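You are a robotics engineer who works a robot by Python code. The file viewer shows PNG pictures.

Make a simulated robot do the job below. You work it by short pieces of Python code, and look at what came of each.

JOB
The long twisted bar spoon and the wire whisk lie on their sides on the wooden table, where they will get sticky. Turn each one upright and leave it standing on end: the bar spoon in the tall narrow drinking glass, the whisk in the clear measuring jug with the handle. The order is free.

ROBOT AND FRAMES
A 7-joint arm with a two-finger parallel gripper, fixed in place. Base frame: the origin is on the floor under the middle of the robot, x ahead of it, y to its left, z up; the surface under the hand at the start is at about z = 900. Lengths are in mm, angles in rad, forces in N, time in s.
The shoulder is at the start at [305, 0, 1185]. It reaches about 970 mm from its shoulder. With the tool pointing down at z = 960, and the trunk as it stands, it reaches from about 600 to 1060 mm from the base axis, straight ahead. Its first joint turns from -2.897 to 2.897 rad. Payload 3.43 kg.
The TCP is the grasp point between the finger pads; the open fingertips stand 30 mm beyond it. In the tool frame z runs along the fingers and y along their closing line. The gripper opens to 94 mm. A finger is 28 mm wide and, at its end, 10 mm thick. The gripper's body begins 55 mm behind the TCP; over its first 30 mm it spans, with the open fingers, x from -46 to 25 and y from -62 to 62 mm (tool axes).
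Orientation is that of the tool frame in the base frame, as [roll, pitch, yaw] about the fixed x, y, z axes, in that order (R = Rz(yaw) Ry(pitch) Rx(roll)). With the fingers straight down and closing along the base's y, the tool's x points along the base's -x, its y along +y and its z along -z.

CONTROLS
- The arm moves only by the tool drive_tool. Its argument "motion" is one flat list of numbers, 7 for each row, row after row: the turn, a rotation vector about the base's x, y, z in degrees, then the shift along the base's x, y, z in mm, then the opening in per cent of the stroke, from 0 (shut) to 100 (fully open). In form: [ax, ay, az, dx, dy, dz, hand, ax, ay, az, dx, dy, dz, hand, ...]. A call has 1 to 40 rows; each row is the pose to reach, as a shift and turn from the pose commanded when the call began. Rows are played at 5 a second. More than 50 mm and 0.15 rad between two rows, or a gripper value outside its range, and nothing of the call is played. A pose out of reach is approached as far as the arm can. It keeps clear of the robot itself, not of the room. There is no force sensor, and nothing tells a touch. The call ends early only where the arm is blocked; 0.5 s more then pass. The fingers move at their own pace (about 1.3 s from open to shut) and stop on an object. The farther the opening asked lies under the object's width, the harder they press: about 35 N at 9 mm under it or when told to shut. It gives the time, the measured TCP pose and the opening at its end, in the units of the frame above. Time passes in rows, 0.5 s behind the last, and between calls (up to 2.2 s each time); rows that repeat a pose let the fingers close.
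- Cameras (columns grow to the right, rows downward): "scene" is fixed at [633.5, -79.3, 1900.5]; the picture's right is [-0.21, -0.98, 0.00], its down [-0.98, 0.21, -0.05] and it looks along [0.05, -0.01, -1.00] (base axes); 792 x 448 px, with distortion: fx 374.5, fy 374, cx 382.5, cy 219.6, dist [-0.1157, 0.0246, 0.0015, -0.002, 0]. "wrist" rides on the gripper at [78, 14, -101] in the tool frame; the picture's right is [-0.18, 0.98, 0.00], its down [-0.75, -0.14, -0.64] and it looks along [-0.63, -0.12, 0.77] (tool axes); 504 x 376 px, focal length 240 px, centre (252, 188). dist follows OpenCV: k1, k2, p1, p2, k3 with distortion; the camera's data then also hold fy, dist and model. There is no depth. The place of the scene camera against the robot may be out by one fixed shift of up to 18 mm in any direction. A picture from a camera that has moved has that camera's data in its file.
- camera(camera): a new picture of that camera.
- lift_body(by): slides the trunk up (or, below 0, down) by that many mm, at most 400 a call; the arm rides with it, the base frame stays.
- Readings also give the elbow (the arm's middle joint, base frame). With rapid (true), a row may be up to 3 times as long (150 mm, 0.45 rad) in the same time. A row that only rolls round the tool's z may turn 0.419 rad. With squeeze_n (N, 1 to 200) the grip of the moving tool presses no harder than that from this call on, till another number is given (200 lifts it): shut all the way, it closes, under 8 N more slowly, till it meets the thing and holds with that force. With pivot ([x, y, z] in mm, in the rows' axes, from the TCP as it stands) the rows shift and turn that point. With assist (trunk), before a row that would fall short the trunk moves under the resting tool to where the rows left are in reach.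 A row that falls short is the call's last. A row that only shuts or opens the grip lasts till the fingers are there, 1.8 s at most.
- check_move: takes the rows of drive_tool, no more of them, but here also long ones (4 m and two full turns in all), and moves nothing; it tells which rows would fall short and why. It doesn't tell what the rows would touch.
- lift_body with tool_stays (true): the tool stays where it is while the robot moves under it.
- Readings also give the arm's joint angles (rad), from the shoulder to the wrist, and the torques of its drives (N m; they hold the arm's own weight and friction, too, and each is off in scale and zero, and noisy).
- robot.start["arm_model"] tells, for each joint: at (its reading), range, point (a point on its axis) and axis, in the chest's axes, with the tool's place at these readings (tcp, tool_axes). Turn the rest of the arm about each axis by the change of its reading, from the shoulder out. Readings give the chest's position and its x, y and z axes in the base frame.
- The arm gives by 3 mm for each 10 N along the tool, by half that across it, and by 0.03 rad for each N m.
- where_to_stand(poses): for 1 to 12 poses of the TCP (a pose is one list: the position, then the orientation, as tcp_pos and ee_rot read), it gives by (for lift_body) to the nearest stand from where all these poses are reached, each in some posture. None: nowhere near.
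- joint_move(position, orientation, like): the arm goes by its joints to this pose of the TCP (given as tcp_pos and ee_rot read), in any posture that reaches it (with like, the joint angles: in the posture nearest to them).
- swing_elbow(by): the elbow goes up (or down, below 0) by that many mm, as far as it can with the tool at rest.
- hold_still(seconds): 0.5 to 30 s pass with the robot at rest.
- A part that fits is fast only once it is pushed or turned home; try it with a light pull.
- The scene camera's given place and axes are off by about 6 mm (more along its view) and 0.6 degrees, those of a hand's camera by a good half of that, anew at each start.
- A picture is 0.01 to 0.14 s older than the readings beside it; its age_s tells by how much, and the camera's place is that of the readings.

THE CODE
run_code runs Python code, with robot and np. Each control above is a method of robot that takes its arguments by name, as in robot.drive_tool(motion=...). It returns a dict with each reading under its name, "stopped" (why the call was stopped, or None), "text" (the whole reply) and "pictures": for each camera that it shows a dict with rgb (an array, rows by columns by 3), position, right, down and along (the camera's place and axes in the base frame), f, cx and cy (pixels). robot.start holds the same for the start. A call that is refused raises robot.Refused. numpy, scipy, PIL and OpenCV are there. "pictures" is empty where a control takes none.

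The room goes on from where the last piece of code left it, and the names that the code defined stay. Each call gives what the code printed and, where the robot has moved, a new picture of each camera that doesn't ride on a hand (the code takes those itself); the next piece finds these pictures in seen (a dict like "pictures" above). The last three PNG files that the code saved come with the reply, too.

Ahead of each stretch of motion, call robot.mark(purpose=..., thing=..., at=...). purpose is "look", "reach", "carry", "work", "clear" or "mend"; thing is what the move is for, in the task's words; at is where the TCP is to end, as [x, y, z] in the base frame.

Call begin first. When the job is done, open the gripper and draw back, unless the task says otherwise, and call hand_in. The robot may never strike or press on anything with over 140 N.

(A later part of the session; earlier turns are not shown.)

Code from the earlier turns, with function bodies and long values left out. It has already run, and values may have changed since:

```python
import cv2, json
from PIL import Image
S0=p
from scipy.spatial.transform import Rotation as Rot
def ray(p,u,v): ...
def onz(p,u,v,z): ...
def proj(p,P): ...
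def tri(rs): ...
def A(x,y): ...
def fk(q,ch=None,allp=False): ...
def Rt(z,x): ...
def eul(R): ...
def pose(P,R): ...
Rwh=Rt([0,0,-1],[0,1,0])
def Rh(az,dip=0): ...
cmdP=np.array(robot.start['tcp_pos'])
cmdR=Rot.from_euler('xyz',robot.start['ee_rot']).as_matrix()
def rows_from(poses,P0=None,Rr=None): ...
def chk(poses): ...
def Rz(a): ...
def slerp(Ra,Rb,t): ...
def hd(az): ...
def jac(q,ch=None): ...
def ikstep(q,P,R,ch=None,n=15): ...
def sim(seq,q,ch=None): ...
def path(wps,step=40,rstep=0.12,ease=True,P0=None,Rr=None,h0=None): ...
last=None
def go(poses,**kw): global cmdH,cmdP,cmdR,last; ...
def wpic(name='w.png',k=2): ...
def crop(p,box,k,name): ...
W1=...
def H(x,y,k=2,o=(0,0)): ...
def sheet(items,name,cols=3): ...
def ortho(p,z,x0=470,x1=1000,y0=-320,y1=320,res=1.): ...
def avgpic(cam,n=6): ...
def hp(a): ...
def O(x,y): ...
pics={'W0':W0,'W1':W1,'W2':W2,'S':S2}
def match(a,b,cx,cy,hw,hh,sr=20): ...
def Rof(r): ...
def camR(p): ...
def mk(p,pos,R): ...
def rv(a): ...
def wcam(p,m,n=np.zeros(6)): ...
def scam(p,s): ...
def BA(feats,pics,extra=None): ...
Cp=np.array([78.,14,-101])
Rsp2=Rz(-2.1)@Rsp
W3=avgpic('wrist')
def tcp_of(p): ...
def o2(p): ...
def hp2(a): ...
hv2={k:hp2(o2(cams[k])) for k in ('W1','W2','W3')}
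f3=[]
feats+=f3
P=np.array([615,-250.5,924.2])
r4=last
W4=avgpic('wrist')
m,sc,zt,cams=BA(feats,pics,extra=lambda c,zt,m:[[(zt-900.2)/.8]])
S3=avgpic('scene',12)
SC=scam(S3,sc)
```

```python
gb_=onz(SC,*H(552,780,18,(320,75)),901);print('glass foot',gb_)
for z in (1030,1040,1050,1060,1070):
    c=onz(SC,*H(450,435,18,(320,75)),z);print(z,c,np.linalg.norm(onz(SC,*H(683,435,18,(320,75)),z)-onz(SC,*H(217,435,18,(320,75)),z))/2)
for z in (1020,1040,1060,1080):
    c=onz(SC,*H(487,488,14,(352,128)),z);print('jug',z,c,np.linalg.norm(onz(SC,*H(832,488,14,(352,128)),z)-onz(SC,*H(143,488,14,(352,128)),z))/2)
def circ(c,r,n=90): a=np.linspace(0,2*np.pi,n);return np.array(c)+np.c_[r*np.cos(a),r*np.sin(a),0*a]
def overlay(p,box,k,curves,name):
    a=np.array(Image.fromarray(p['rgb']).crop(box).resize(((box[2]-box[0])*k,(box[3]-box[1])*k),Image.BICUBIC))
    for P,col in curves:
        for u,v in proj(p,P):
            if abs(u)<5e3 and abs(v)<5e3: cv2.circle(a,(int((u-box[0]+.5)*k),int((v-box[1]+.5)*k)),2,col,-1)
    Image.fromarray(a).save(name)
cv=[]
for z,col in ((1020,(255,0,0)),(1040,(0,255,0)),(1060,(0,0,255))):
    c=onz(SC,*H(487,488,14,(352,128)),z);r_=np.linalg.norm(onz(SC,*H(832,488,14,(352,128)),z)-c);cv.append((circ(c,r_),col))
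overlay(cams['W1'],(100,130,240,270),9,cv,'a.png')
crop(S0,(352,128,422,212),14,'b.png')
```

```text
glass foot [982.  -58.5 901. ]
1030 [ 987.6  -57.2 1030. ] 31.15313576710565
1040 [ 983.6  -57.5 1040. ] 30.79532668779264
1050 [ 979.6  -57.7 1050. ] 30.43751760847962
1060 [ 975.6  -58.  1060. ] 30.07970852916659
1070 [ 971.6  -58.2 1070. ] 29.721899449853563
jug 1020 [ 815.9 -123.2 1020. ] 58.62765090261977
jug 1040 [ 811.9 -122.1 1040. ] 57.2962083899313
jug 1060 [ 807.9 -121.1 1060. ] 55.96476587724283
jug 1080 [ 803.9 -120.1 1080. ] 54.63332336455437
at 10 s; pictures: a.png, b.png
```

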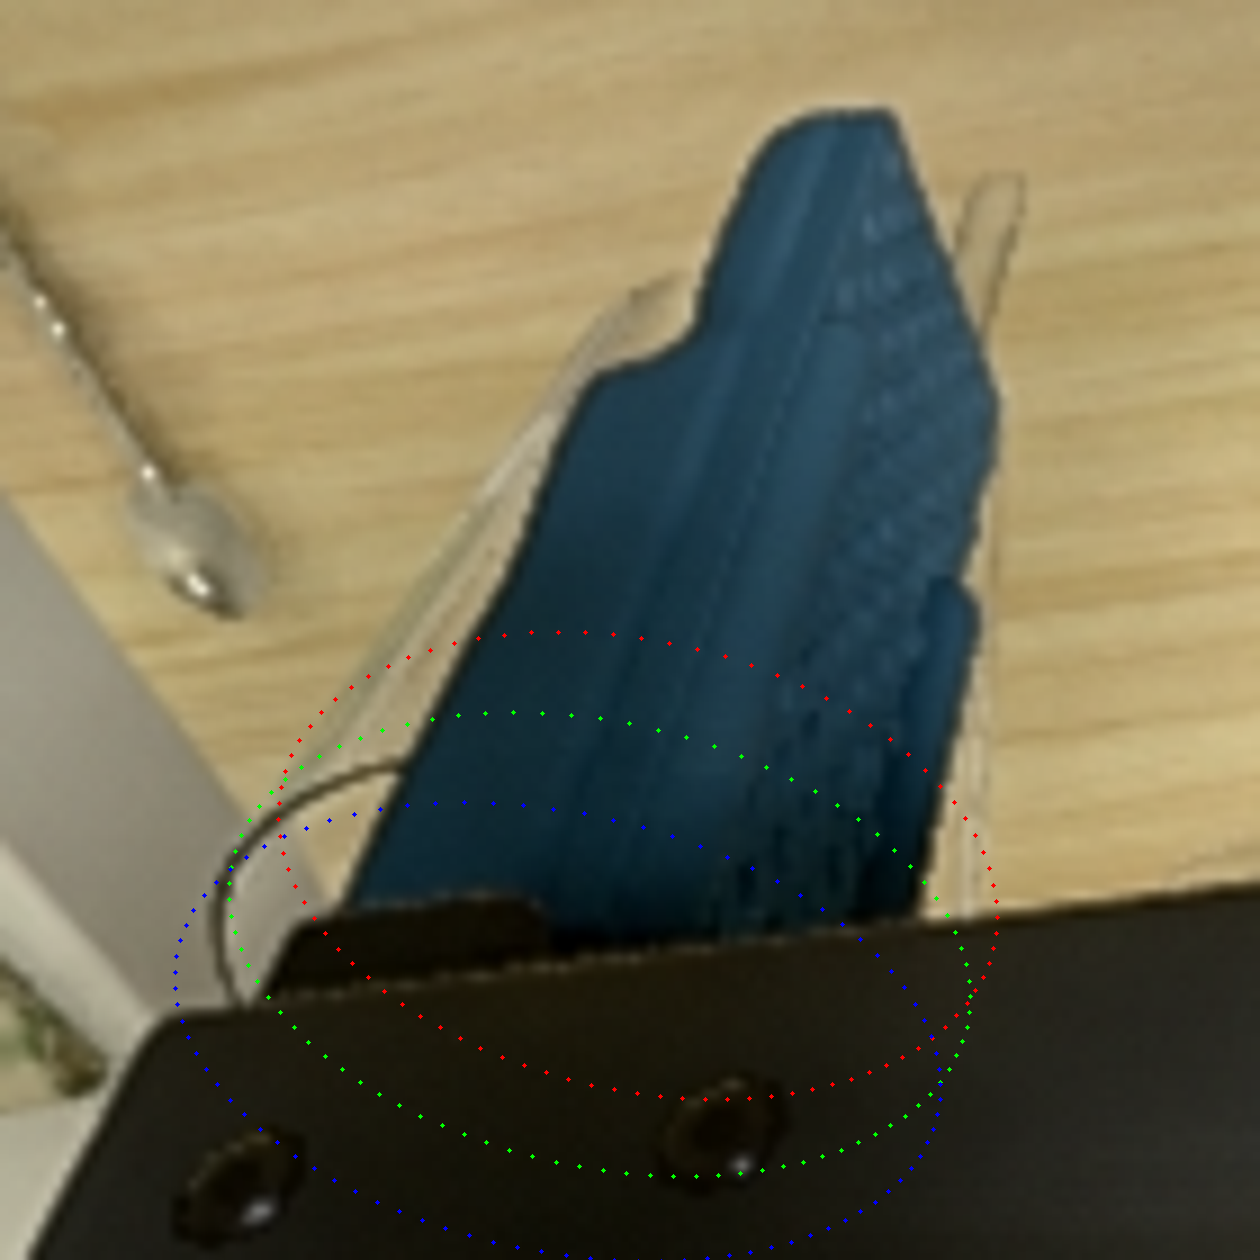

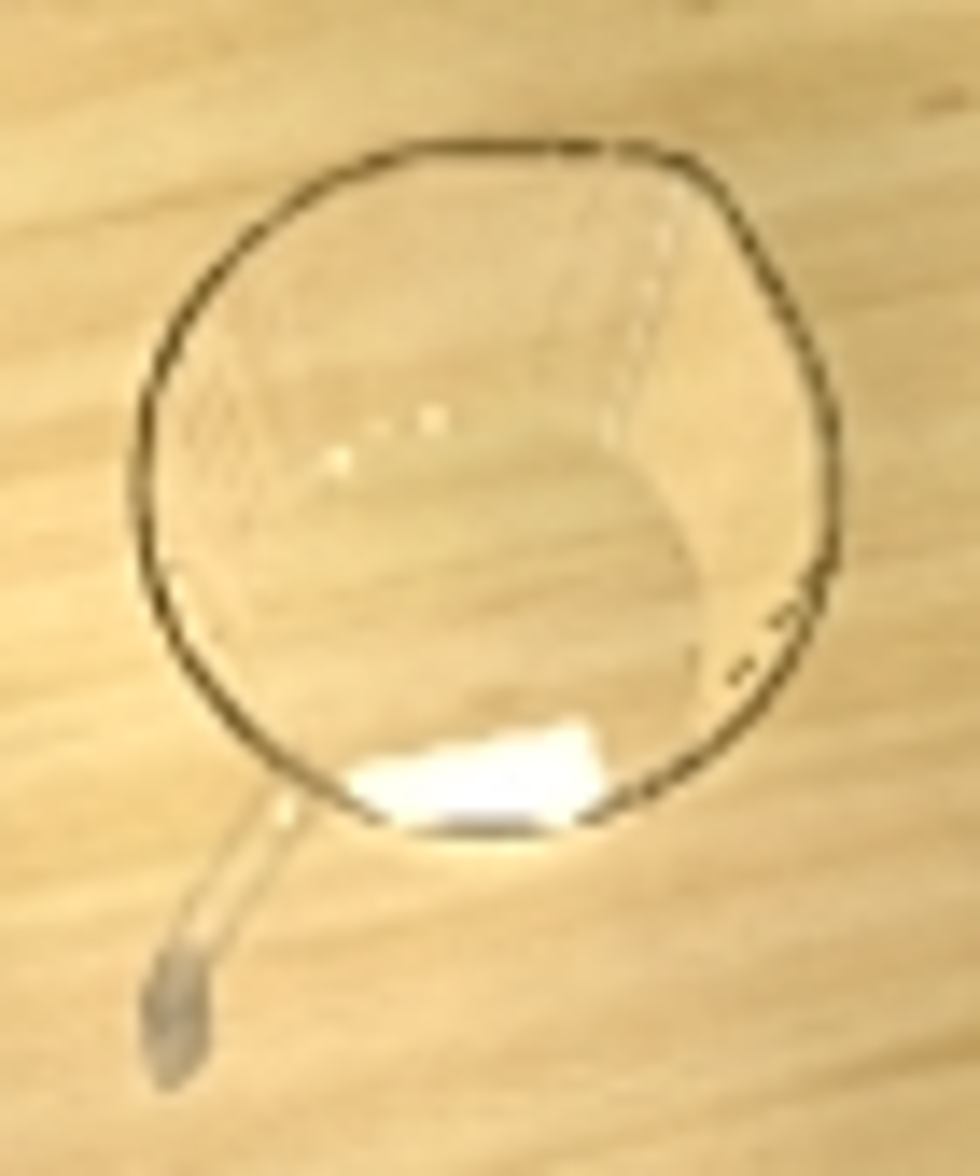

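```python
OFF=np.array([-1.5,-1.5,3.5])   # reading minus command
GL=np.array([982,-58,0.]);JG=np.array([810,-122,0.])
tipS=np.array([-224.5,0,27])
def seq_all(L,az=60,azj=60):
    Rg=Rh(az);G=GL-27*hd(az)
    s=[([680,-245,1160],slerp(Rsp2,Rg,.35),0),([820,-185,1285],slerp(Rsp2,Rg,.8),0),(G+[0,0,1300],Rg,0),(G+[0,0,1138],Rg,0),(G-70*hd(az)+[0,0,1160],Rg,40),
       ([780,-60,1170],slerp(Rg,Rwh,.5),50),([630,80,1050],Rwh,50),([614,90,930],Rwh,50)]
    Rj=Rh(azj);J=JG-15*hd(azj)
    s+=[([630,80,1020],Rwh,0),([720,0,1190],slerp(Rwh,Rj,.6),0),(J+[0,0,1280],Rj,0),(J+[0,0,1110],Rj,0),(J-80*hd(azj)+[0,0,1140],Rj,0)]
    return [(np.array(P,float)-[0,0,L],R,h) for P,R,h in s]
for L in (100,130,160):
    for azj in (45,70,90):
        print(L,azj);chk(seq_all(L,60,azj))
q=sim(seq_all(130,60,70),np.array(r4['joint angles']))
```

```text
100 45
would fall short: row 7, 8, 9 (row 7: joint 6, 7 at its end (1 is at the shoulder); short by 23.0 mm and 0.087 rad; another posture of the arm reaches the last pose; with assist the robot looks for a place from which the rows are in reach)
100 70
would fall short: row 7, 8, 9 (row 7: joint 6, 7 at its end (1 is at the shoulder); short by 23.0 mm and 0.087 rad; another posture of the arm reaches the last pose; with assist the robot looks for a place from which the rows are in reach)
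100 90
would fall short: row 7, 8, 9 (row 7: joint 6, 7 at its end (1 is at the shoulder); short by 23.0 mm and 0.087 rad; another posture of the arm reaches the last pose; with assist the robot looks for a place from which the rows are in reach)
130 45
would fall short: row 7 (row 7: joint 6, 7 at its end (1 is at the shoulder); short by 9.0 mm and 0.035 rad; another posture of the arm reaches the last pose; with assist the robot looks for a place from which the rows are in reach)
130 70
would fall short: row 7 (row 7: joint 6, 7 at its end (1 is at the shoulder); short by 9.0 mm and 0.035 rad; another posture of the arm reaches the last pose; with assist the robot looks for a place from which the rows are in reach)
130 90
would fall short: row 7 (row 7: joint 6, 7 at its end (1 is at the shoulder); short by 9.0 mm and 0.035 rad; another posture of the arm reaches the last pose; with assist the robot looks for a place from which the rows are in reach)
160 45
every row is in reach
160 70
every row is in reach
160 90
every row is in reach
[ 680. -245. 1030.] 1.55 1.46 -1.44 1.78 2.12 -1.70 0.90 elb [ 352.7 -399.5 1145.9] wr [ 706.6 -362.6 1195.8] e 0.000
[ 820. -185. 1155.] 1.37 1.40 -1.33 1.54 2.64 -1.28 1.61 elb [ 420.8 -383.  1127. ] wr [ 772.3 -378.8 1201.8] e 0.000
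[ 968.5  -81.4 1170. ] 1.10 1.35 -1.34 1.47 2.68 -0.75 1.87 elb [ 520.1 -333.8 1107.8] wr [ 866.  -258.9 1170. ] e 0.000
[ 968.5  -81.4 1008. ] 1.09 1.12 -1.43 1.35 2.64 -0.82 1.62 elb [ 509.5 -304.1 1014. ] wr [ 866.  -258.9 1008. ] e 0.000
[ 933.5 -142.  1030. ] 1.21 1.15 -1.42 1.39 2.65 -0.92 1.65 elb [ 471.9 -331.6 1024.9] wr [ 831.  -319.5 1030. ] e 0.000
[ 780.  -60. 1040.] 1.35 1.81 -1.76 2.04 2.33 -0.69 2.08 elb [ 428.7 -374.9 1273.4] wr [ 727.2 -195.9 1184.1] e 0.000
[630.  80. 920.] 0.61 2.16 -2.20 2.37 1.73 -0.72 3.00 elb [ 608.2 -171.4 1392.2] wr [ 654.4   69.6 1129.7] e 0.089
[614.  90. 800.] 0.33 2.01 -2.57 2.21 1.67 -0.49 3.00 elb [ 671.1 -100.5 1326.8] wr [ 674.3   77.1 1014.5] e 0.200
[630.  80. 890.] 0.50 2.16 -2.35 2.34 1.72 -0.61 3.00 elb [ 625.7 -141.5 1388.4] wr [ 661.2   69.6 1099.8] e 0.109
[ 720.    0. 1060.] 1.36 1.99 -1.87 2.24 2.86 -0.48 1.65 elb [ 420.2 -356.6 1337.7] wr [ 676.7 -160.4 1180. ] e 0.000
[ 804.9 -136.1 1150. ] 1.47 1.37 -1.47 1.77 2.86 -0.95 1.74 elb [ 383.  -389.1 1108.1] wr [ 734.7 -328.7 1150. ] e 0.000
[ 804.9 -136.1  980. ] 1.47 1.22 -1.74 1.63 2.86 -1.01 1.41 elb [ 382.9 -369.5 1041.1] wr [ 734.7 -328.7  980. ] e 0.000
[ 777.5 -211.3 1010. ] 1.55 1.25 -1.67 1.56 2.86 -1.19 1.47 elb [ 351.8 -380.2 1056.1] wr [ 707.4 -403.9 1010. ] e 0.000
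at 10 s; pictures: scene
```

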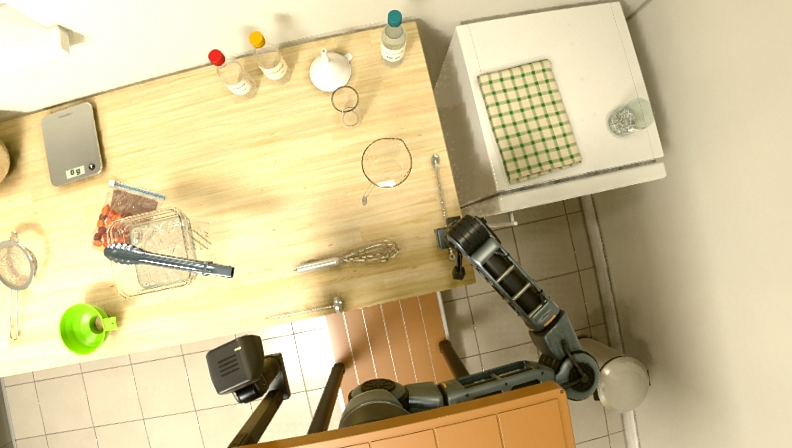

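```python
Rg=Rh(60)
robot.mark(purpose='carry',thing='bar spoon',at=[float(a) for a in GL-27*hd(60)+[0,0,1141]])
r5=robot.lift_body(by=170);print(r5['text'])
cmdP=cmdP+[0,0,170]
print(np.array(r5['tcp_pos'])-cmdP)
W5=wpic()
```

```text
time: 12.8
tcp_pos: [612.7, -250.5, 1095.6]
ee_rot: [3.136, 0.001, 3.103]
finger_gap: 3.2
joint angles: [1.719, 1.463, -1.653, 2.255, 1.438, -1.573, 0.578]
joint torques: [0.65, 18.71, 9.93, 2.6, 0.1, -0.21, 0.24]
elbow: [288.0, -400.0, 1307.1]
trunk travel left (down, up): [-470.0, 20.0]
chest position: [307.2, -0.3, 1351.4]
chest axes: [[1.0, 0.0, -0.0012], [0.0, 1.0, 0.0007], [0.0012, -0.0007, 1.0]]
[-2.3  0.   1.4]
at 13 s; pictures: scene, w.png
```

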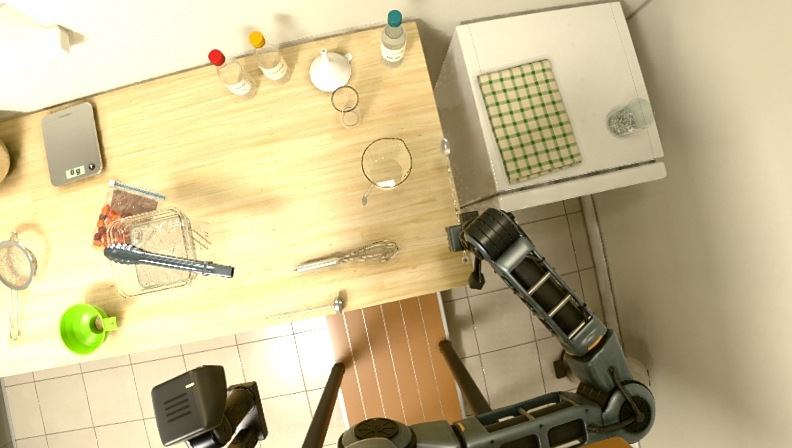

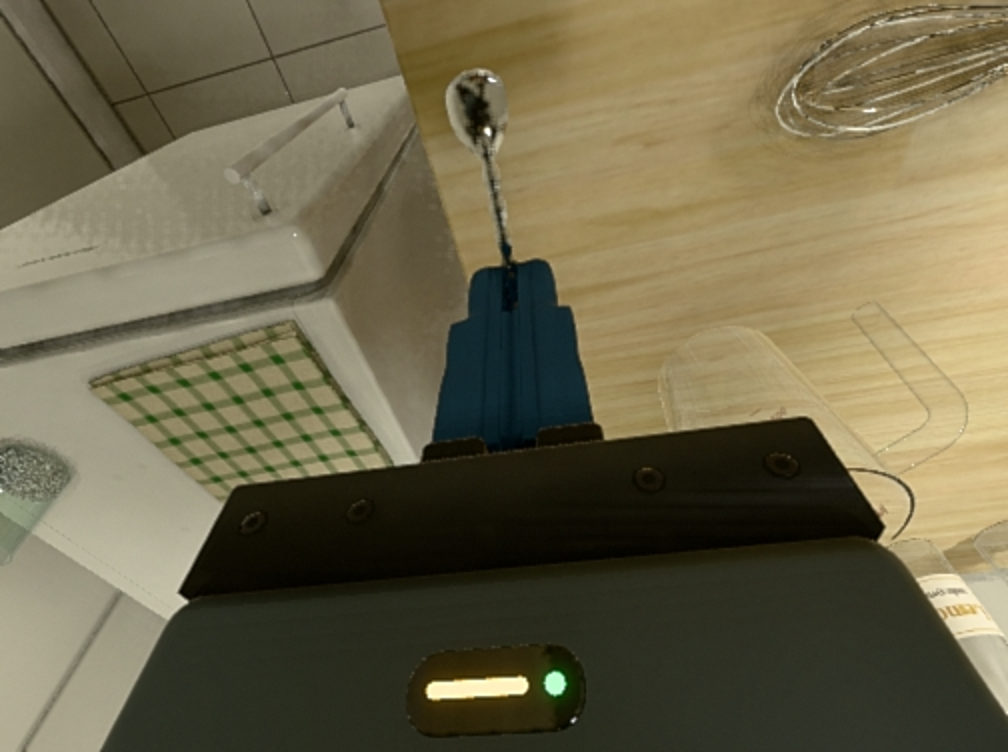

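```python
OFF=np.array([-1.5,-1.,2.])
def tip_path(tip0,Ra,tip1,Rb,tip,n,bump=0,h=0):
    ts=np.linspace(0,1,n+1)[1:];ts=0.5*ts+0.5*(ts*ts*(3-2*ts));out=[]
    for t in ts:
        R=slerp(Ra,Rb,t);T=tip0+(tip1-tip0)*t+np.array([0,0,1])*bump*np.sin(np.pi*t)
        out.append((T-R@tip,R,h))
    return out
def steps(ps):
    A=[(cmdP,cmdR,0)]+ps
    return max(np.linalg.norm(A[i+1][0]-A[i][0]) for i in range(len(ps))),max(Rot.from_matrix(A[i+1][1]@A[i][1].T).magnitude() for i in range(len(ps)))
ps=tip_path(cmdP+cmdR@tipS,cmdR,GL+[0,0,1072]-OFF,Rg,tipS,22,bump=25)
print(steps(ps));r=chk(ps)
for P,R,h in ps[::3]: print(P,P+R@tipS,P-205*R[:,2])
if 'every row' in r['text']:
    r6=go(ps);W6=avgpic('wrist');Image.fromarray(W6['rgb']).resize((1008,752),Image.BICUBIC).save('w.png')
    S6=scam(avgpic('scene',8),sc)
    Pn=(np.array(r6['tcp_pos'])+tcp_of(W6)[0])/2;Rn=Rof(r6);print(Pn,Pn+Rn@tipS)
    overlay(S6,(290,20,400,140),10,[(np.array([Pn+Rn@[x,0,27] for x in np.linspace(-224.5,66,12)]),(255,0,0))],'a.png')
```

```text
(np.float64(31.158005115800353), 0.13585108856616782)
every row is in reach
[ 619.9 -237.6 1101.9] [ 843.1 -253.5 1069.3] [ 624.3 -246.  1306.6]
[ 645.2 -186.4 1136.7] [ 858.7 -231.6 1077.8] [ 664.5 -232.  1335.7]
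[ 689.5 -129.7 1185.7] [ 879.5 -202.5 1087.2] [ 717.1 -224.6 1365.3]
[ 751.5  -84.3 1237.6] [ 903.2 -169.3 1093. ] [ 771.9 -228.4 1382. ]
[ 822.3  -60.9 1278.1] [ 927.7 -135.1 1092.4] [ 817.7 -240.4 1377. ]
[ 888.5  -58.8 1298.6] [ 950.7 -102.9 1085.8] [ 847.9 -252.3 1352.8]
[ 939.2  -69.  1300.9] [ 970.   -75.9 1077. ] [ 862.7 -258.1 1320.9]
[ 970.   -80.4 1294.5] [ 983.5  -57.  1070. ] [ 867.5 -257.9 1294.5]
time: 17.7
tcp_pos: [968.4, -80.6, 1296.4]
ee_rot: [-1.974, -1.563, -0.115]
finger_gap: 3.2
joint angles: [1.07, 1.183, -1.22, 1.463, 2.431, -0.827, 1.962]
joint torques: [0.58, 24.09, 10.03, 5.53, 0.91, 0.36, 0.21]
elbow: [516.9, -312.5, 1217.2]
joints allow a turn about the tool's z of: [1.222, -5.236]
trunk travel left (down, up): [-470.0, 20.0]
chest position: [307.9, -0.2, 1355.3]
chest axes: [[1.0, 0.0, -0.0016], [0.0, 1.0, 0.0005], [0.0016, -0.0005, 1.0]]
err [-1.6 -0.2  1.9] [0.1 0.4 0.3]
[ 968.7  -82.  1295.9] [ 980.3  -58.3 1071.3]
at 18 s; pictures: scene, w.png, a.png
```

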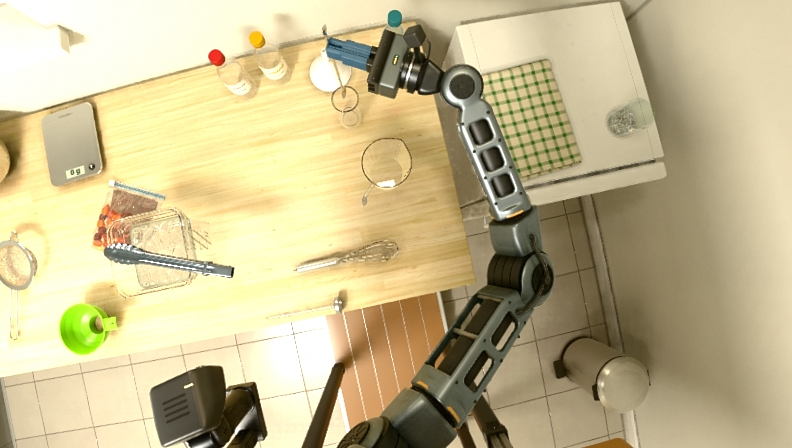

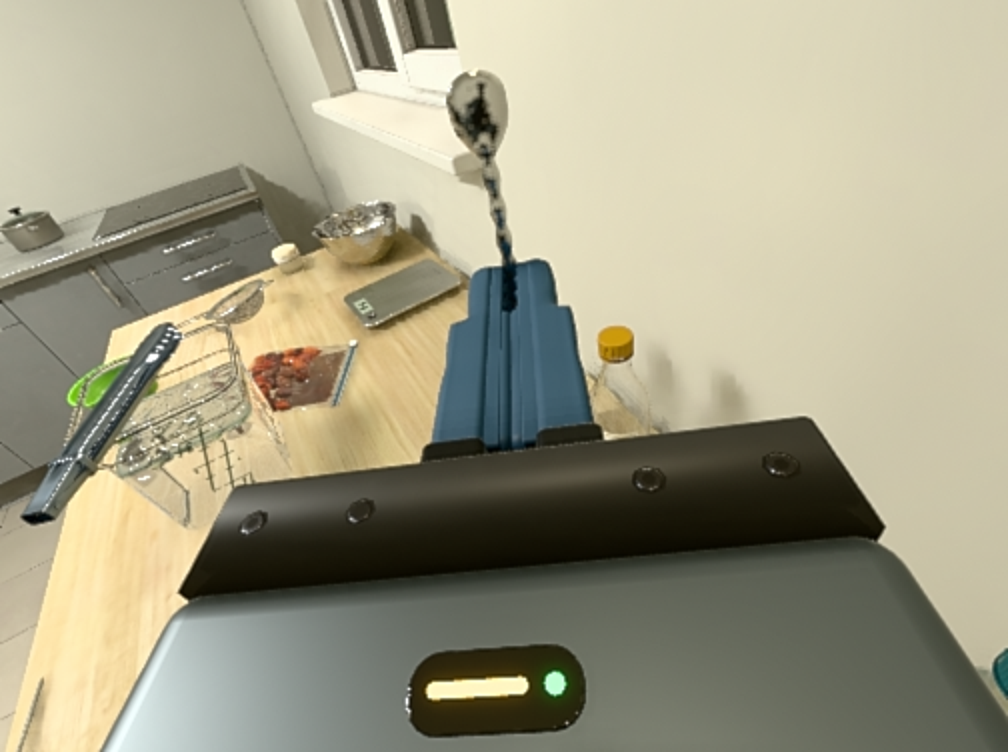

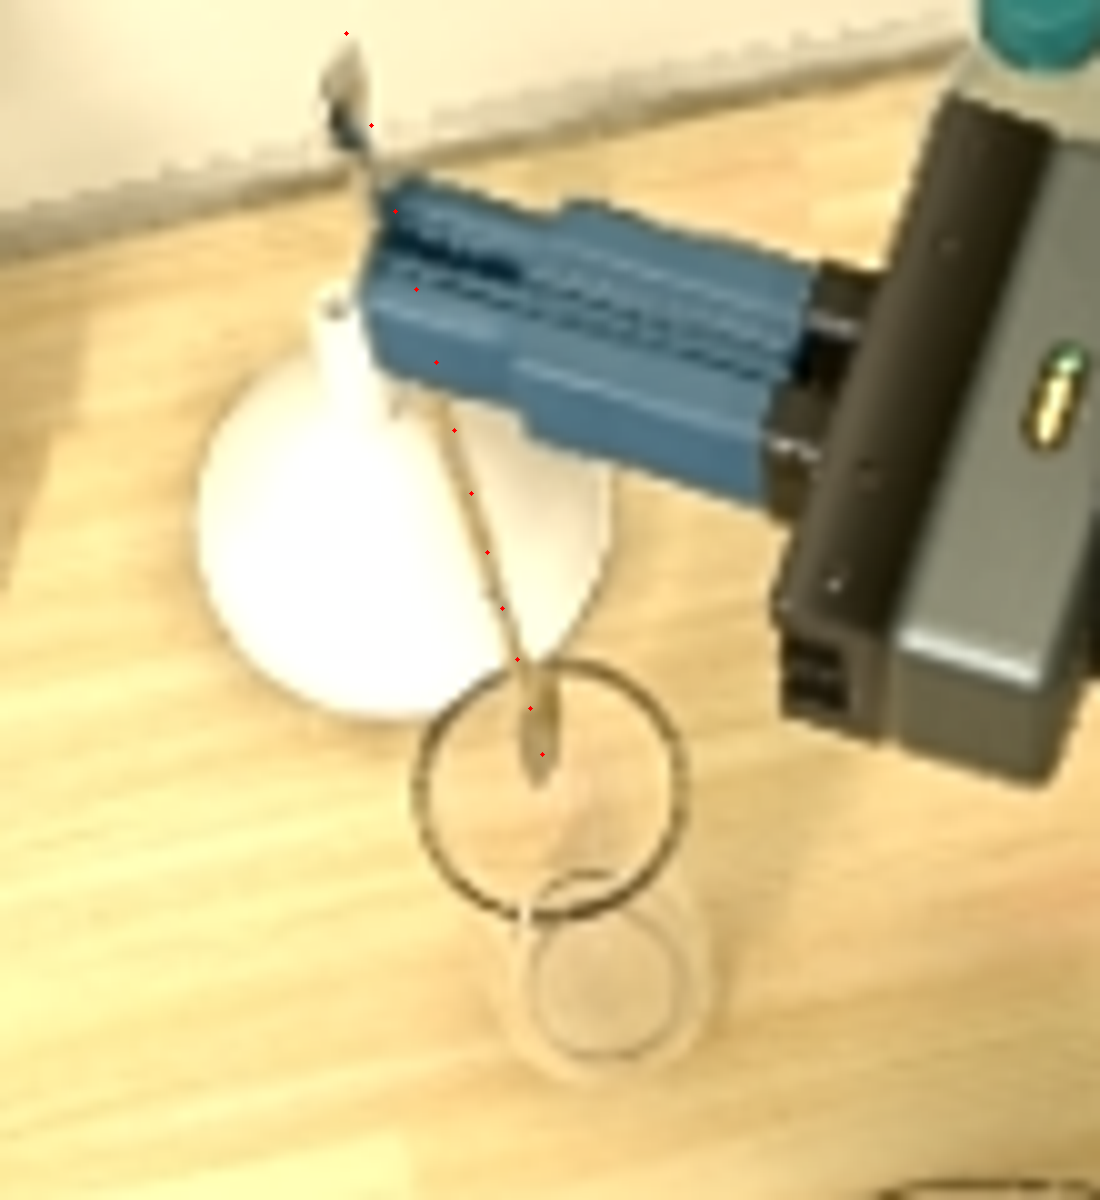

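```python
Sa=scam(avgpic('scene',24),sc)
box=(333,98,368,133);k=28
a=np.array(Image.fromarray(Sa['rgb']).crop(box).resize((35*k,35*k),Image.LANCZOS)).astype(float)
g=a[...,1:].mean(2);g=np.clip((g-np.percentile(g,3))/(np.percentile(g,99)-np.percentile(g,3)),0,1)**1.5
b=np.array(Image.fromarray(S0['rgb']).crop(box).resize((35*k,35*k),Image.LANCZOS)).astype(float)[...,1:].mean(2);b=np.clip((b-np.percentile(b,3))/(np.percentile(b,99)-np.percentile(b,3)),0,1)**1.5
Image.fromarray((np.hstack([g,b])*255).astype(np.uint8)).save('a.png')
overlay(Sa,box,k,[(circ([982,-58.5,901],20,40),(255,0,0)),(circ([982,-58.5,915],24,40),(0,160,0)),(circ([982,-58.5,900],28,40),(0,0,255))],'b.png')
```

```text
at 18 s; pictures: a.png, b.png
```

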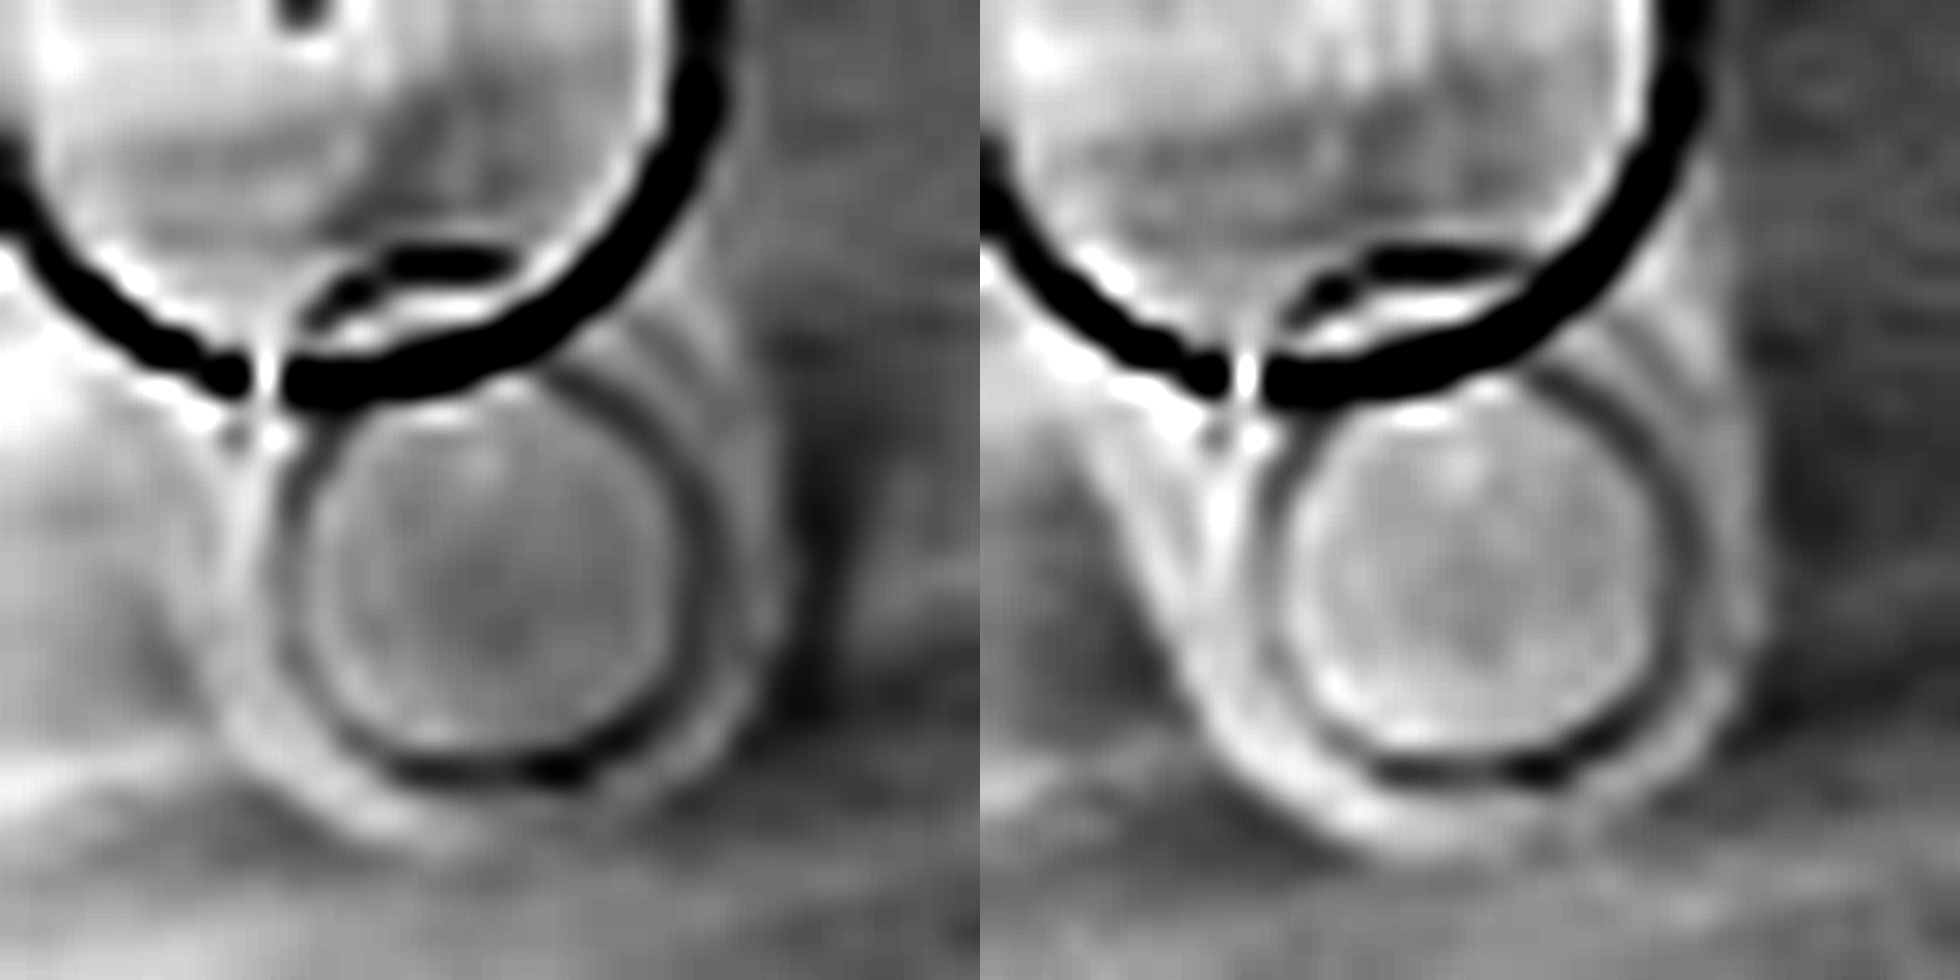

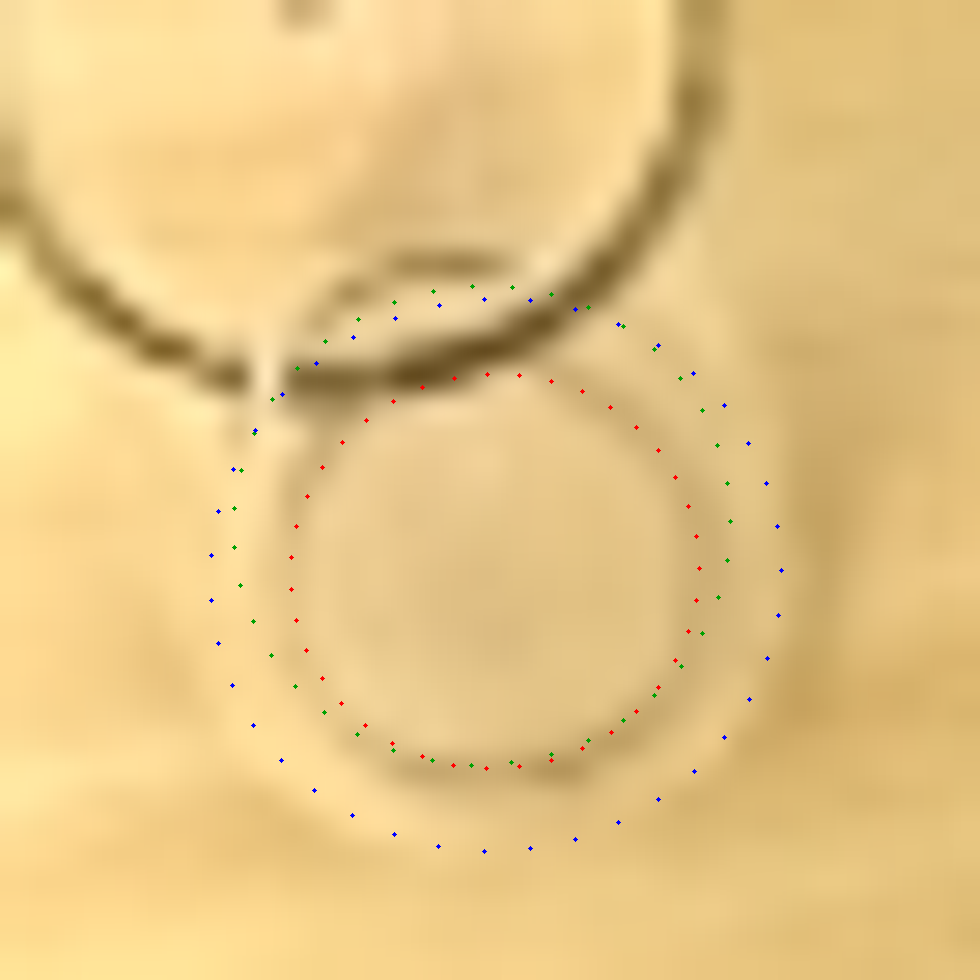

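```python
Rg2=Rh(60,9)
ps=tip_path(cmdP+cmdR@tipS,cmdR,np.array([984.5,-58,918.5]),Rg2,tipS,10)
print(steps(ps));r=chk(ps)
if 'every row' in r['text']:
    r7=go(ps);W7=avgpic('wrist');Image.fromarray(W7['rgb']).resize((1008,752),Image.BICUBIC).save('w.png')
    S7=scam(avgpic('scene',8),sc)
    Pn=(np.array(r7['tcp_pos'])+tcp_of(W7)[0])/2;Rn=Rof(r7);print(Pn,Pn+Rn@tipS)
    overlay(S7,(290,20,400,140),10,[(np.array([Pn+Rn@[x,0,27] for x in np.linspace(-224.5,66,12)]),(255,0,0))],'a.png')
```

```text
(np.float64(19.15058257917546), 0.019477874452256697)
every row is in reach
time: 20.1
tcp_pos: [987.3, -50.9, 1146.5]
ee_rot: [-3.11, -1.414, 1.014]
finger_gap: 3.2
joint angles: [1.007, 1.077, -1.346, 1.344, 2.313, -0.82, 1.84]
joint torques: [0.71, 23.63, 10.75, 5.4, 0.82, 0.12, 0.2]
elbow: [529.3, -283.6, 1170.4]
joints allow a turn about the tool's z of: [1.396, -5.061]
trunk travel left (down, up): [-470.0, 20.0]
chest position: [307.1, 0.4, 1352.8]
chest axes: [[1.0, 0.0, -0.0016], [0.0, 1.0, 0.0005], [0.0016, -0.0005, 1.0]]
err [-1.4 -0.2  2. ] [ 0.2  0.2 -0.1]
[ 987.6  -50.9 1146.4] [982.4 -57.6 920.4]
at 20 s; pictures: scene, w.png, a.png
```

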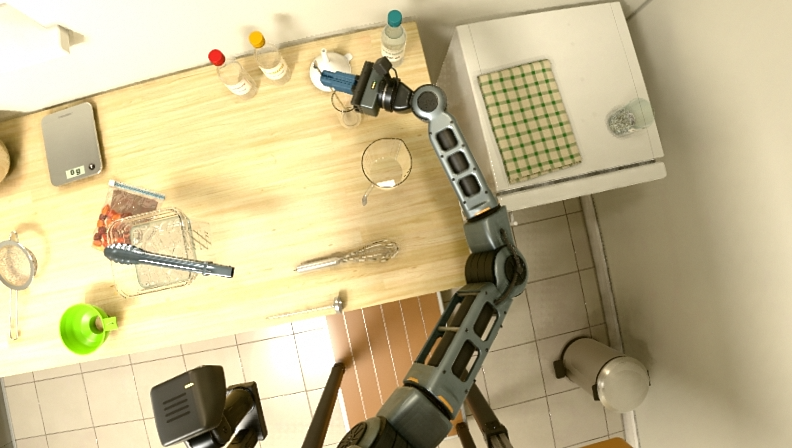

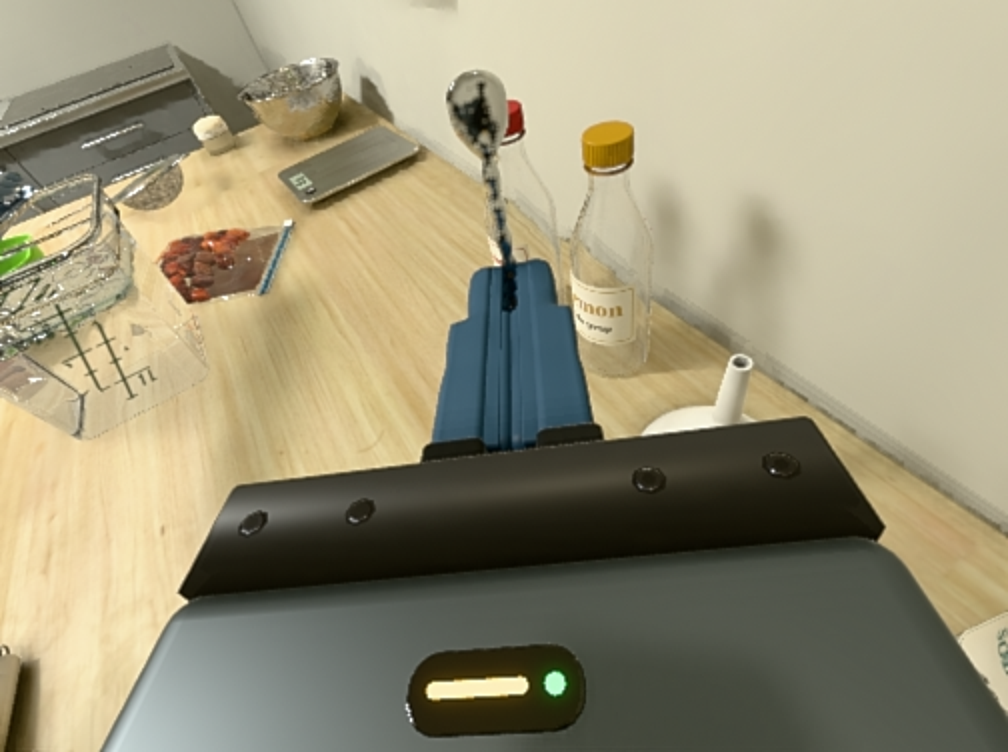

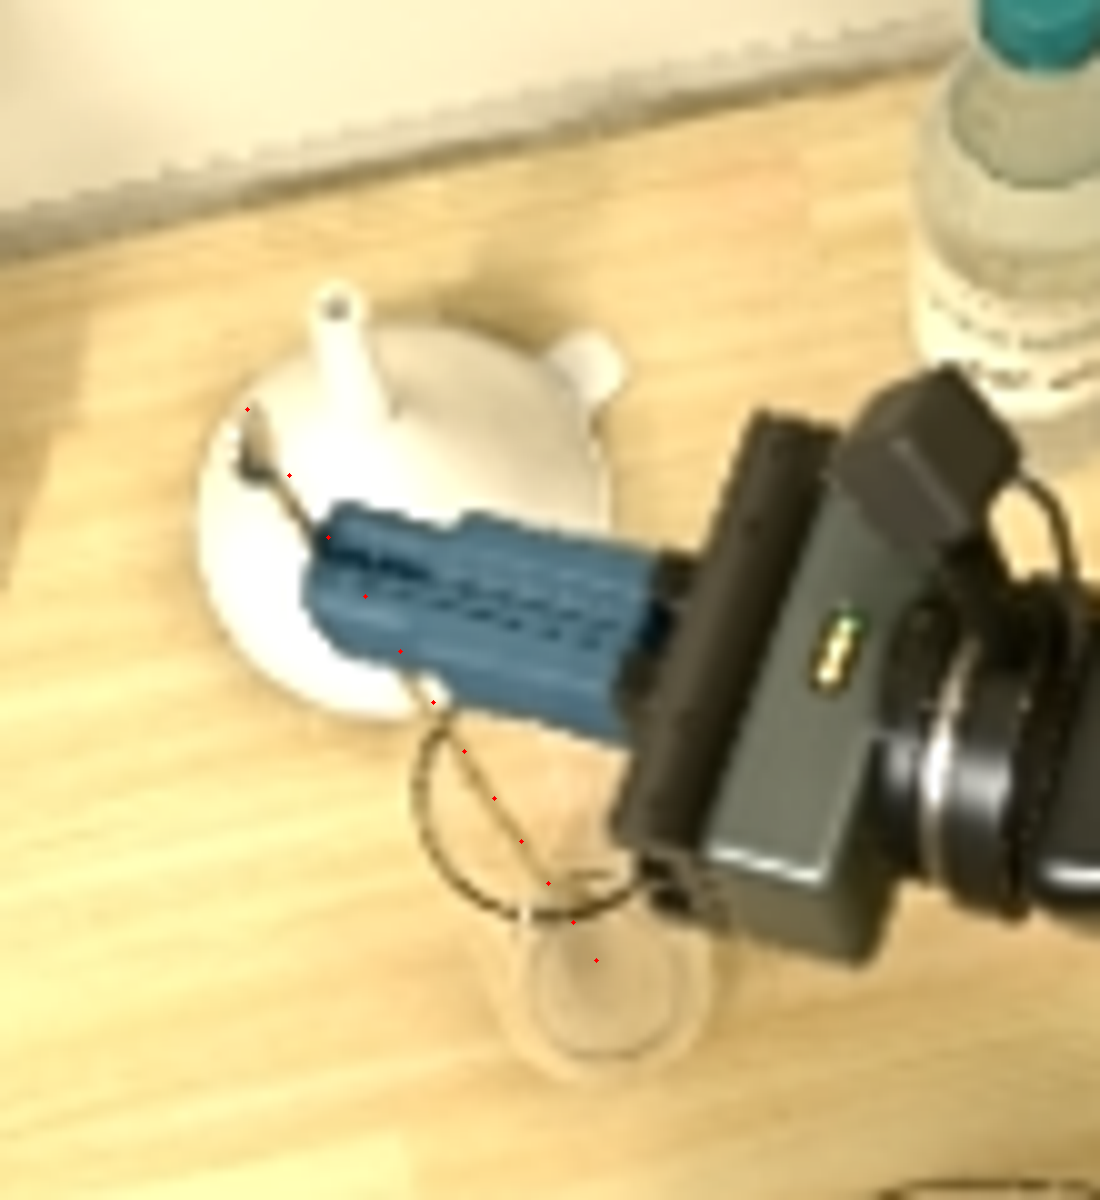

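```python
crop(W1,(120,0,380,100),6,'w.png');crop(Sa,(285,230,410,285),12,'a.png');crop(W5,(370,0,504,90),8,'b.png')
cams['W5']=wcam(W5,m)
```

```text
at 20 s; pictures: w.png, a.png, b.png
```

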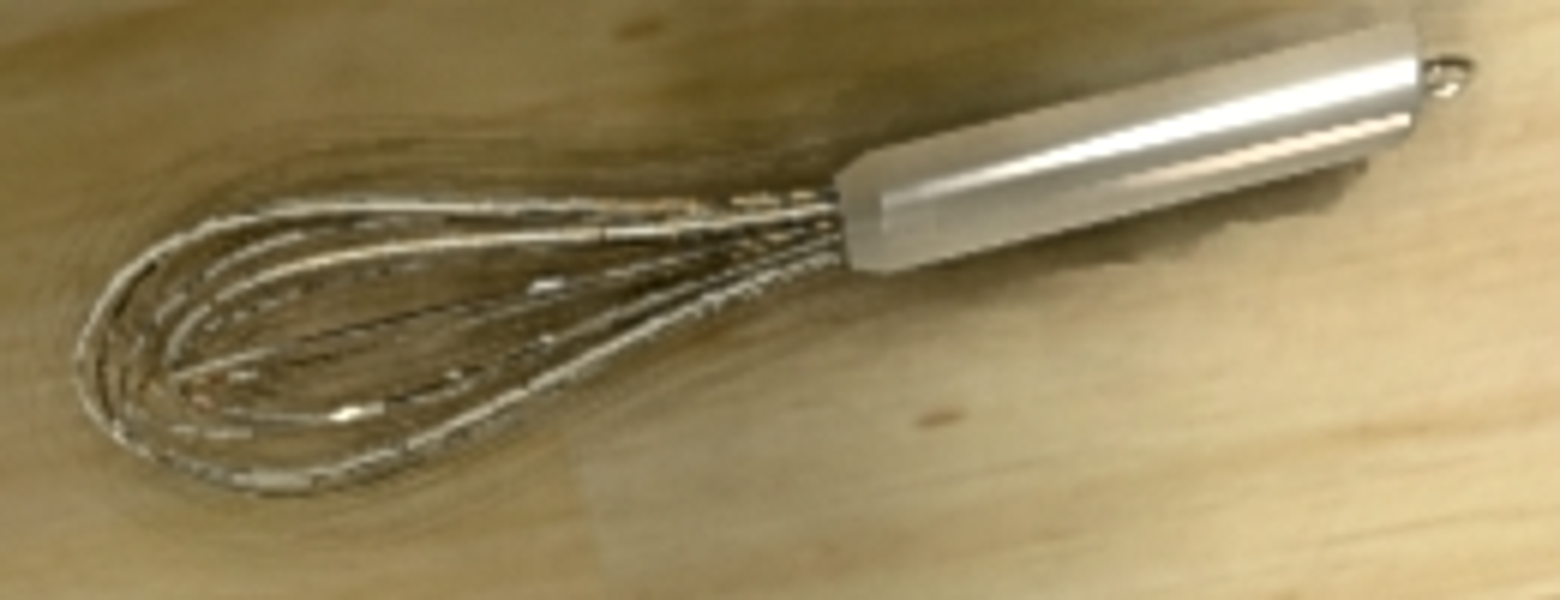

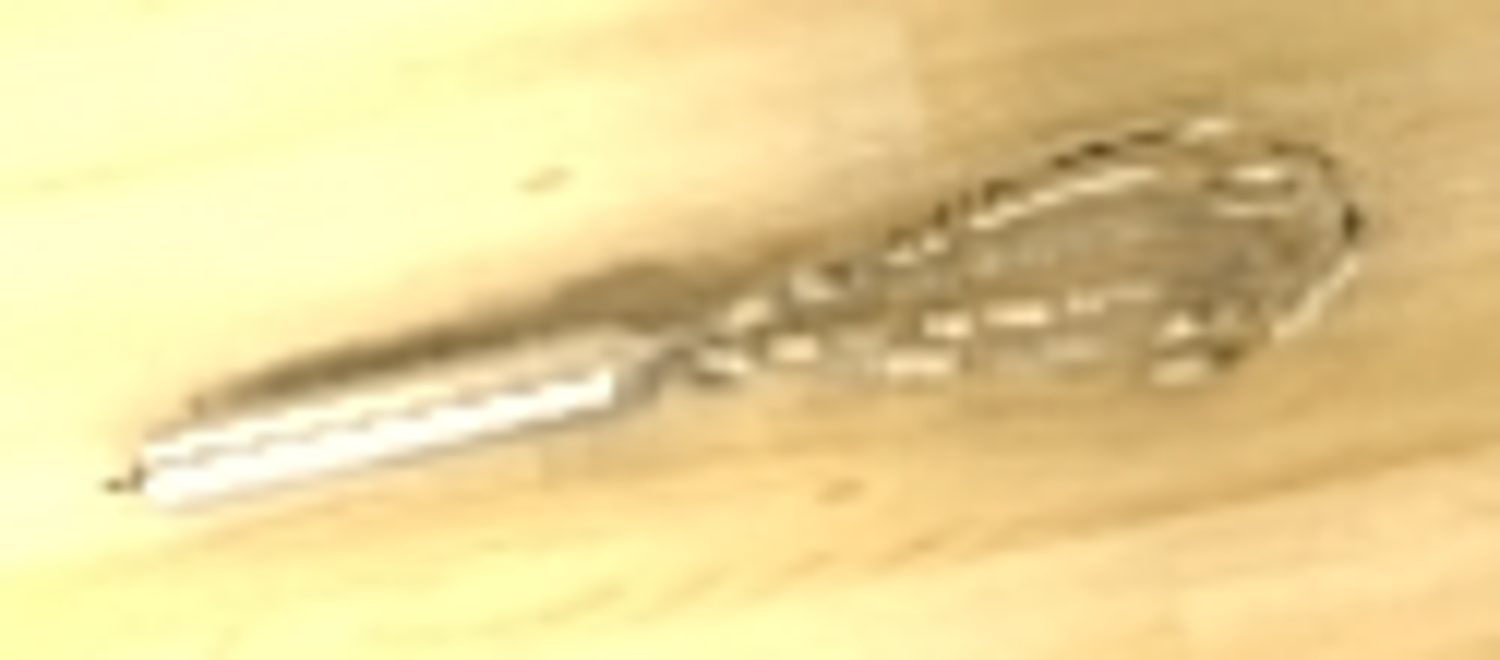

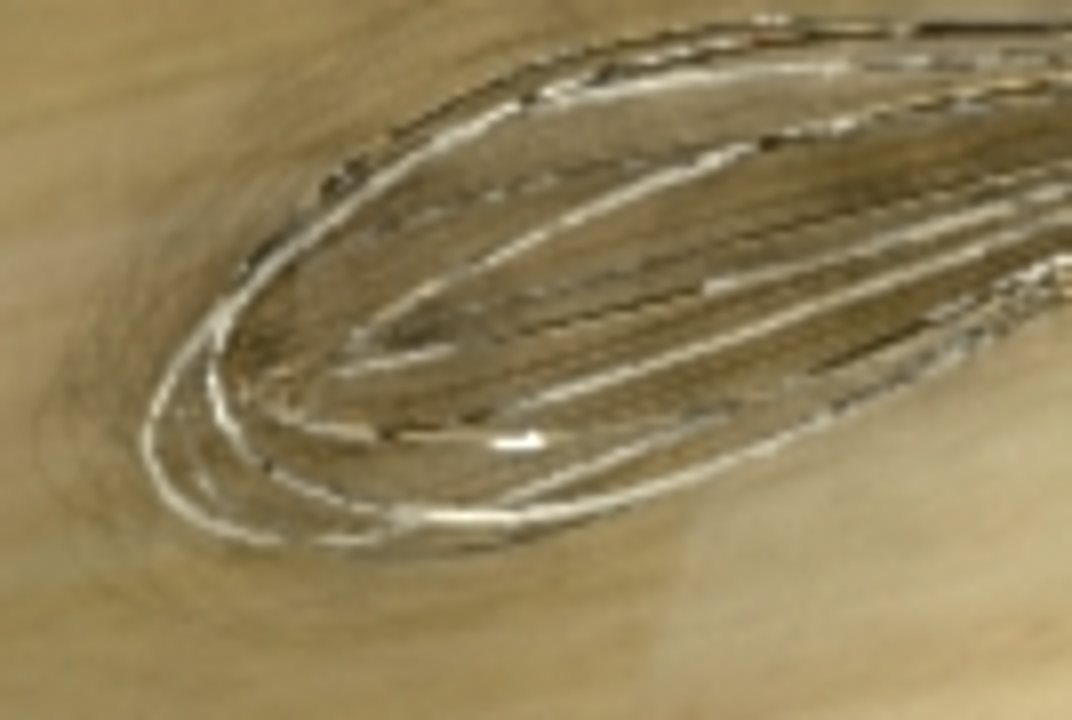

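```python
c1=cams['W1']
tipW=tri([ray(c1,*H(80,372,6,(120,0))),ray(cams['W5'],*H(145,430,8,(370,0))),ray(Sa,*H(1358,222,12,(285,230)))]);print('tip',tipW)
print('neck',tri([ray(c1,*H(842,220,6,(120,0))),ray(Sa,*H(662,362,12,(285,230))),ray(cams['W0'],*H(603,627,5,(0,40)))]))
print('end',tri([ray(c1,*H(1418,80,6,(120,0))),ray(Sa,*H(143,476,12,(285,230)))]))
for z in (912,916,920):
    print(z,[onz(c1,*H(x,y,6,(120,0)),z) for x,y in [(880,150),(885,275),(1410,18),(1405,145),(1418,80),(842,220),(1475,70)]])
print([onz(c1,*H(x,y,6,(120,0)),927) for x,y in [(320,200),(290,492)]])
```

```text
tip (array([ 609.3, -111.8,  928.3]), [3.4, 4.7, 2.1])
neck (array([608.7,  45.8, 921.9]), [3.0, 2.0, 2.2])
end (array([608.3, 163.3, 910.6]), [0.0, 0.0])
912 [array([600.1,  58.2, 912. ]), array([621.9,  56. , 912. ]), array([598. , 160.5, 912. ]), array([618.5, 161.2, 912. ]), array([608.1, 162.8, 912. ]), array([610.5,  48.8, 912. ]), array([608.5, 173.5, 912. ])]
916 [array([599.7,  58.1, 916. ]), array([621.2,  56. , 916. ]), array([597.6, 159.2, 916. ]), array([617.9, 159.9, 916. ]), array([607.6, 161.5, 916. ]), array([610. ,  48.8, 916. ]), array([608. , 172.1, 916. ])]
920 [array([599.3,  58. , 920. ]), array([620.6,  55.9, 920. ]), array([597.2, 157.9, 920. ]), array([617.3, 158.6, 920. ]), array([607.1, 160.2, 920. ]), array([609.5,  48.8, 920. ]), array([607.5, 170.6, 920. ])]
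[array([586.6, -50.9, 927. ]), array([636.6, -78.6, 927. ])]
at 20 s; pictures: none, as the robot has not moved
```

```python
cams['W6']=wcam(W6,m)
print('tongs end',tri([ray(cams['W6'],*H(36,519)),ray(Sa,234,272)]))
print('tongs head',tri([ray(cams['W6'],*H(168,325)),ray(Sa,104,252)]))
Rw=Rt([0,0,-1],[-0.008,1,0])
Pw=np.array([609.5,110,933.])-OFF
back=cmdP-55*Rg2[:,2]+[0,0,3]
rel=[(cmdP+[0,0,-2.5],Rg2,0),(cmdP+[0,0,-2.5],Rg2,45)]
pw=path([(back,Rg2,50),([860,-100,1175],slerp(Rg2,Rw,.25),50),([720,0,1140],slerp(Rg2,Rw,.7),50),([625,95,1040],Rw,50),(Pw+[0,0,62],Rw,50)],P0=rel[-1][0],h0=45,step=38)
print(len(pw),steps(rel+pw));r=chk(rel+pw+[(Pw,Rw,50)])
for P,R,h in pw: print(P,'tips',P+30*R[:,2],'cam',P+R@Cp,'body low',min((P+R@[x,y,z])[2] for x in(-46,25) for y in (-62,62) for z in (-55,-85)).round())
```

```text
tongs end (array([ 637.5,  255.5, 1097.9]), [2.3, 2.3])
tongs head (array([ 742.5,  547.4, 1102.8]), [3.3, 3.3])
19 (np.float64(35.62452977594213), 0.11255264212735558)
every row is in reach
[ 983.   -67.1 1146. ] tips [ 997.8  -41.4 1141.3] cam [ 951.4 -149.9 1238.8] body low 1109.0
[ 965.6  -96.4 1154.6] tips [ 980.4  -70.7 1149.9] cam [ 933.9 -179.2 1247.5] body low 1118.0
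[ 931.8  -99.  1164.4] tips [ 946.1  -73.4 1157.8] cam [ 903.3 -176.5 1262.7] body low 1130.0
[ 903.7  -99.7 1170.3] tips [ 916.8  -74.4 1160.7] cam [ 880.4 -167.3 1276.9] body low 1142.0
[ 878.5  -99.9 1173.9] tips [ 890.5  -75.4 1161.4] cam [ 860.3 -156.8 1287.6] body low 1151.0
[ 852.6  -99.6 1174.9] tips [ 863.4  -76.2 1159.6] cam [ 839.3 -144.8 1294.3] body low 1159.0
[ 827.3  -92.4 1172.9] tips [ 837.   -70.3 1155. ] cam [ 818.7 -125.3 1296.7] body low 1164.0
[ 803.6  -78.1 1168.9] tips [ 812.1  -57.8 1148.5] cam [ 799.3  -98.2 1295.6] body low 1167.0
[ 780.9  -59.  1163. ] tips [ 788.1  -40.7 1140.4] cam [ 780.5  -66.  1291.2] body low 1169.0
[ 758.6  -37.2 1155.6] tips [ 764.6  -21.1 1131. ] cam [ 761.7  -30.8 1283.8] body low 1169.0
[ 736.1  -14.7 1146.8] tips [ 740.9   -1.1 1120.5] cam [ 742.3    5.2 1273.5] body low 1168.0
[ 713.     6.1 1136.6] tips [ 716.6   17.1 1108.9] cam [ 721.7   39.2 1260.3] body low 1165.0
[ 691.9   25.6 1122.8] tips [ 694.5   33.7 1094. ] cam [ 702.7   71.7 1242.1] body low 1159.0
[ 671.6   45.6 1104.9] tips [ 673.1   50.8 1075.3] cam [ 683.9  104.3 1218.4] body low 1148.0
[ 652.1   65.8 1083. ] tips [ 652.7   68.2 1053.1] cam [ 665.1  135.2 1190.2] body low 1133.0
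[ 634.7   84.4 1058.1] tips [ 634.8   84.9 1028.1] cam [ 648.   160.9 1160.3] body low 1112.0
[ 620.7   99.8 1029.3] tips [620.7  99.8 999.3] cam [ 634.   177.9 1130.3] body low 1084.0
[ 613.6  107.9 1004.8] tips [613.6 107.9 974.8] cam [ 627.   186.  1105.8] body low 1060.0
[611. 111. 993.] tips [611. 111. 963.] cam [ 624.4  189.1 1094. ] body low 1048.0
at 20 s; pictures: scene
```

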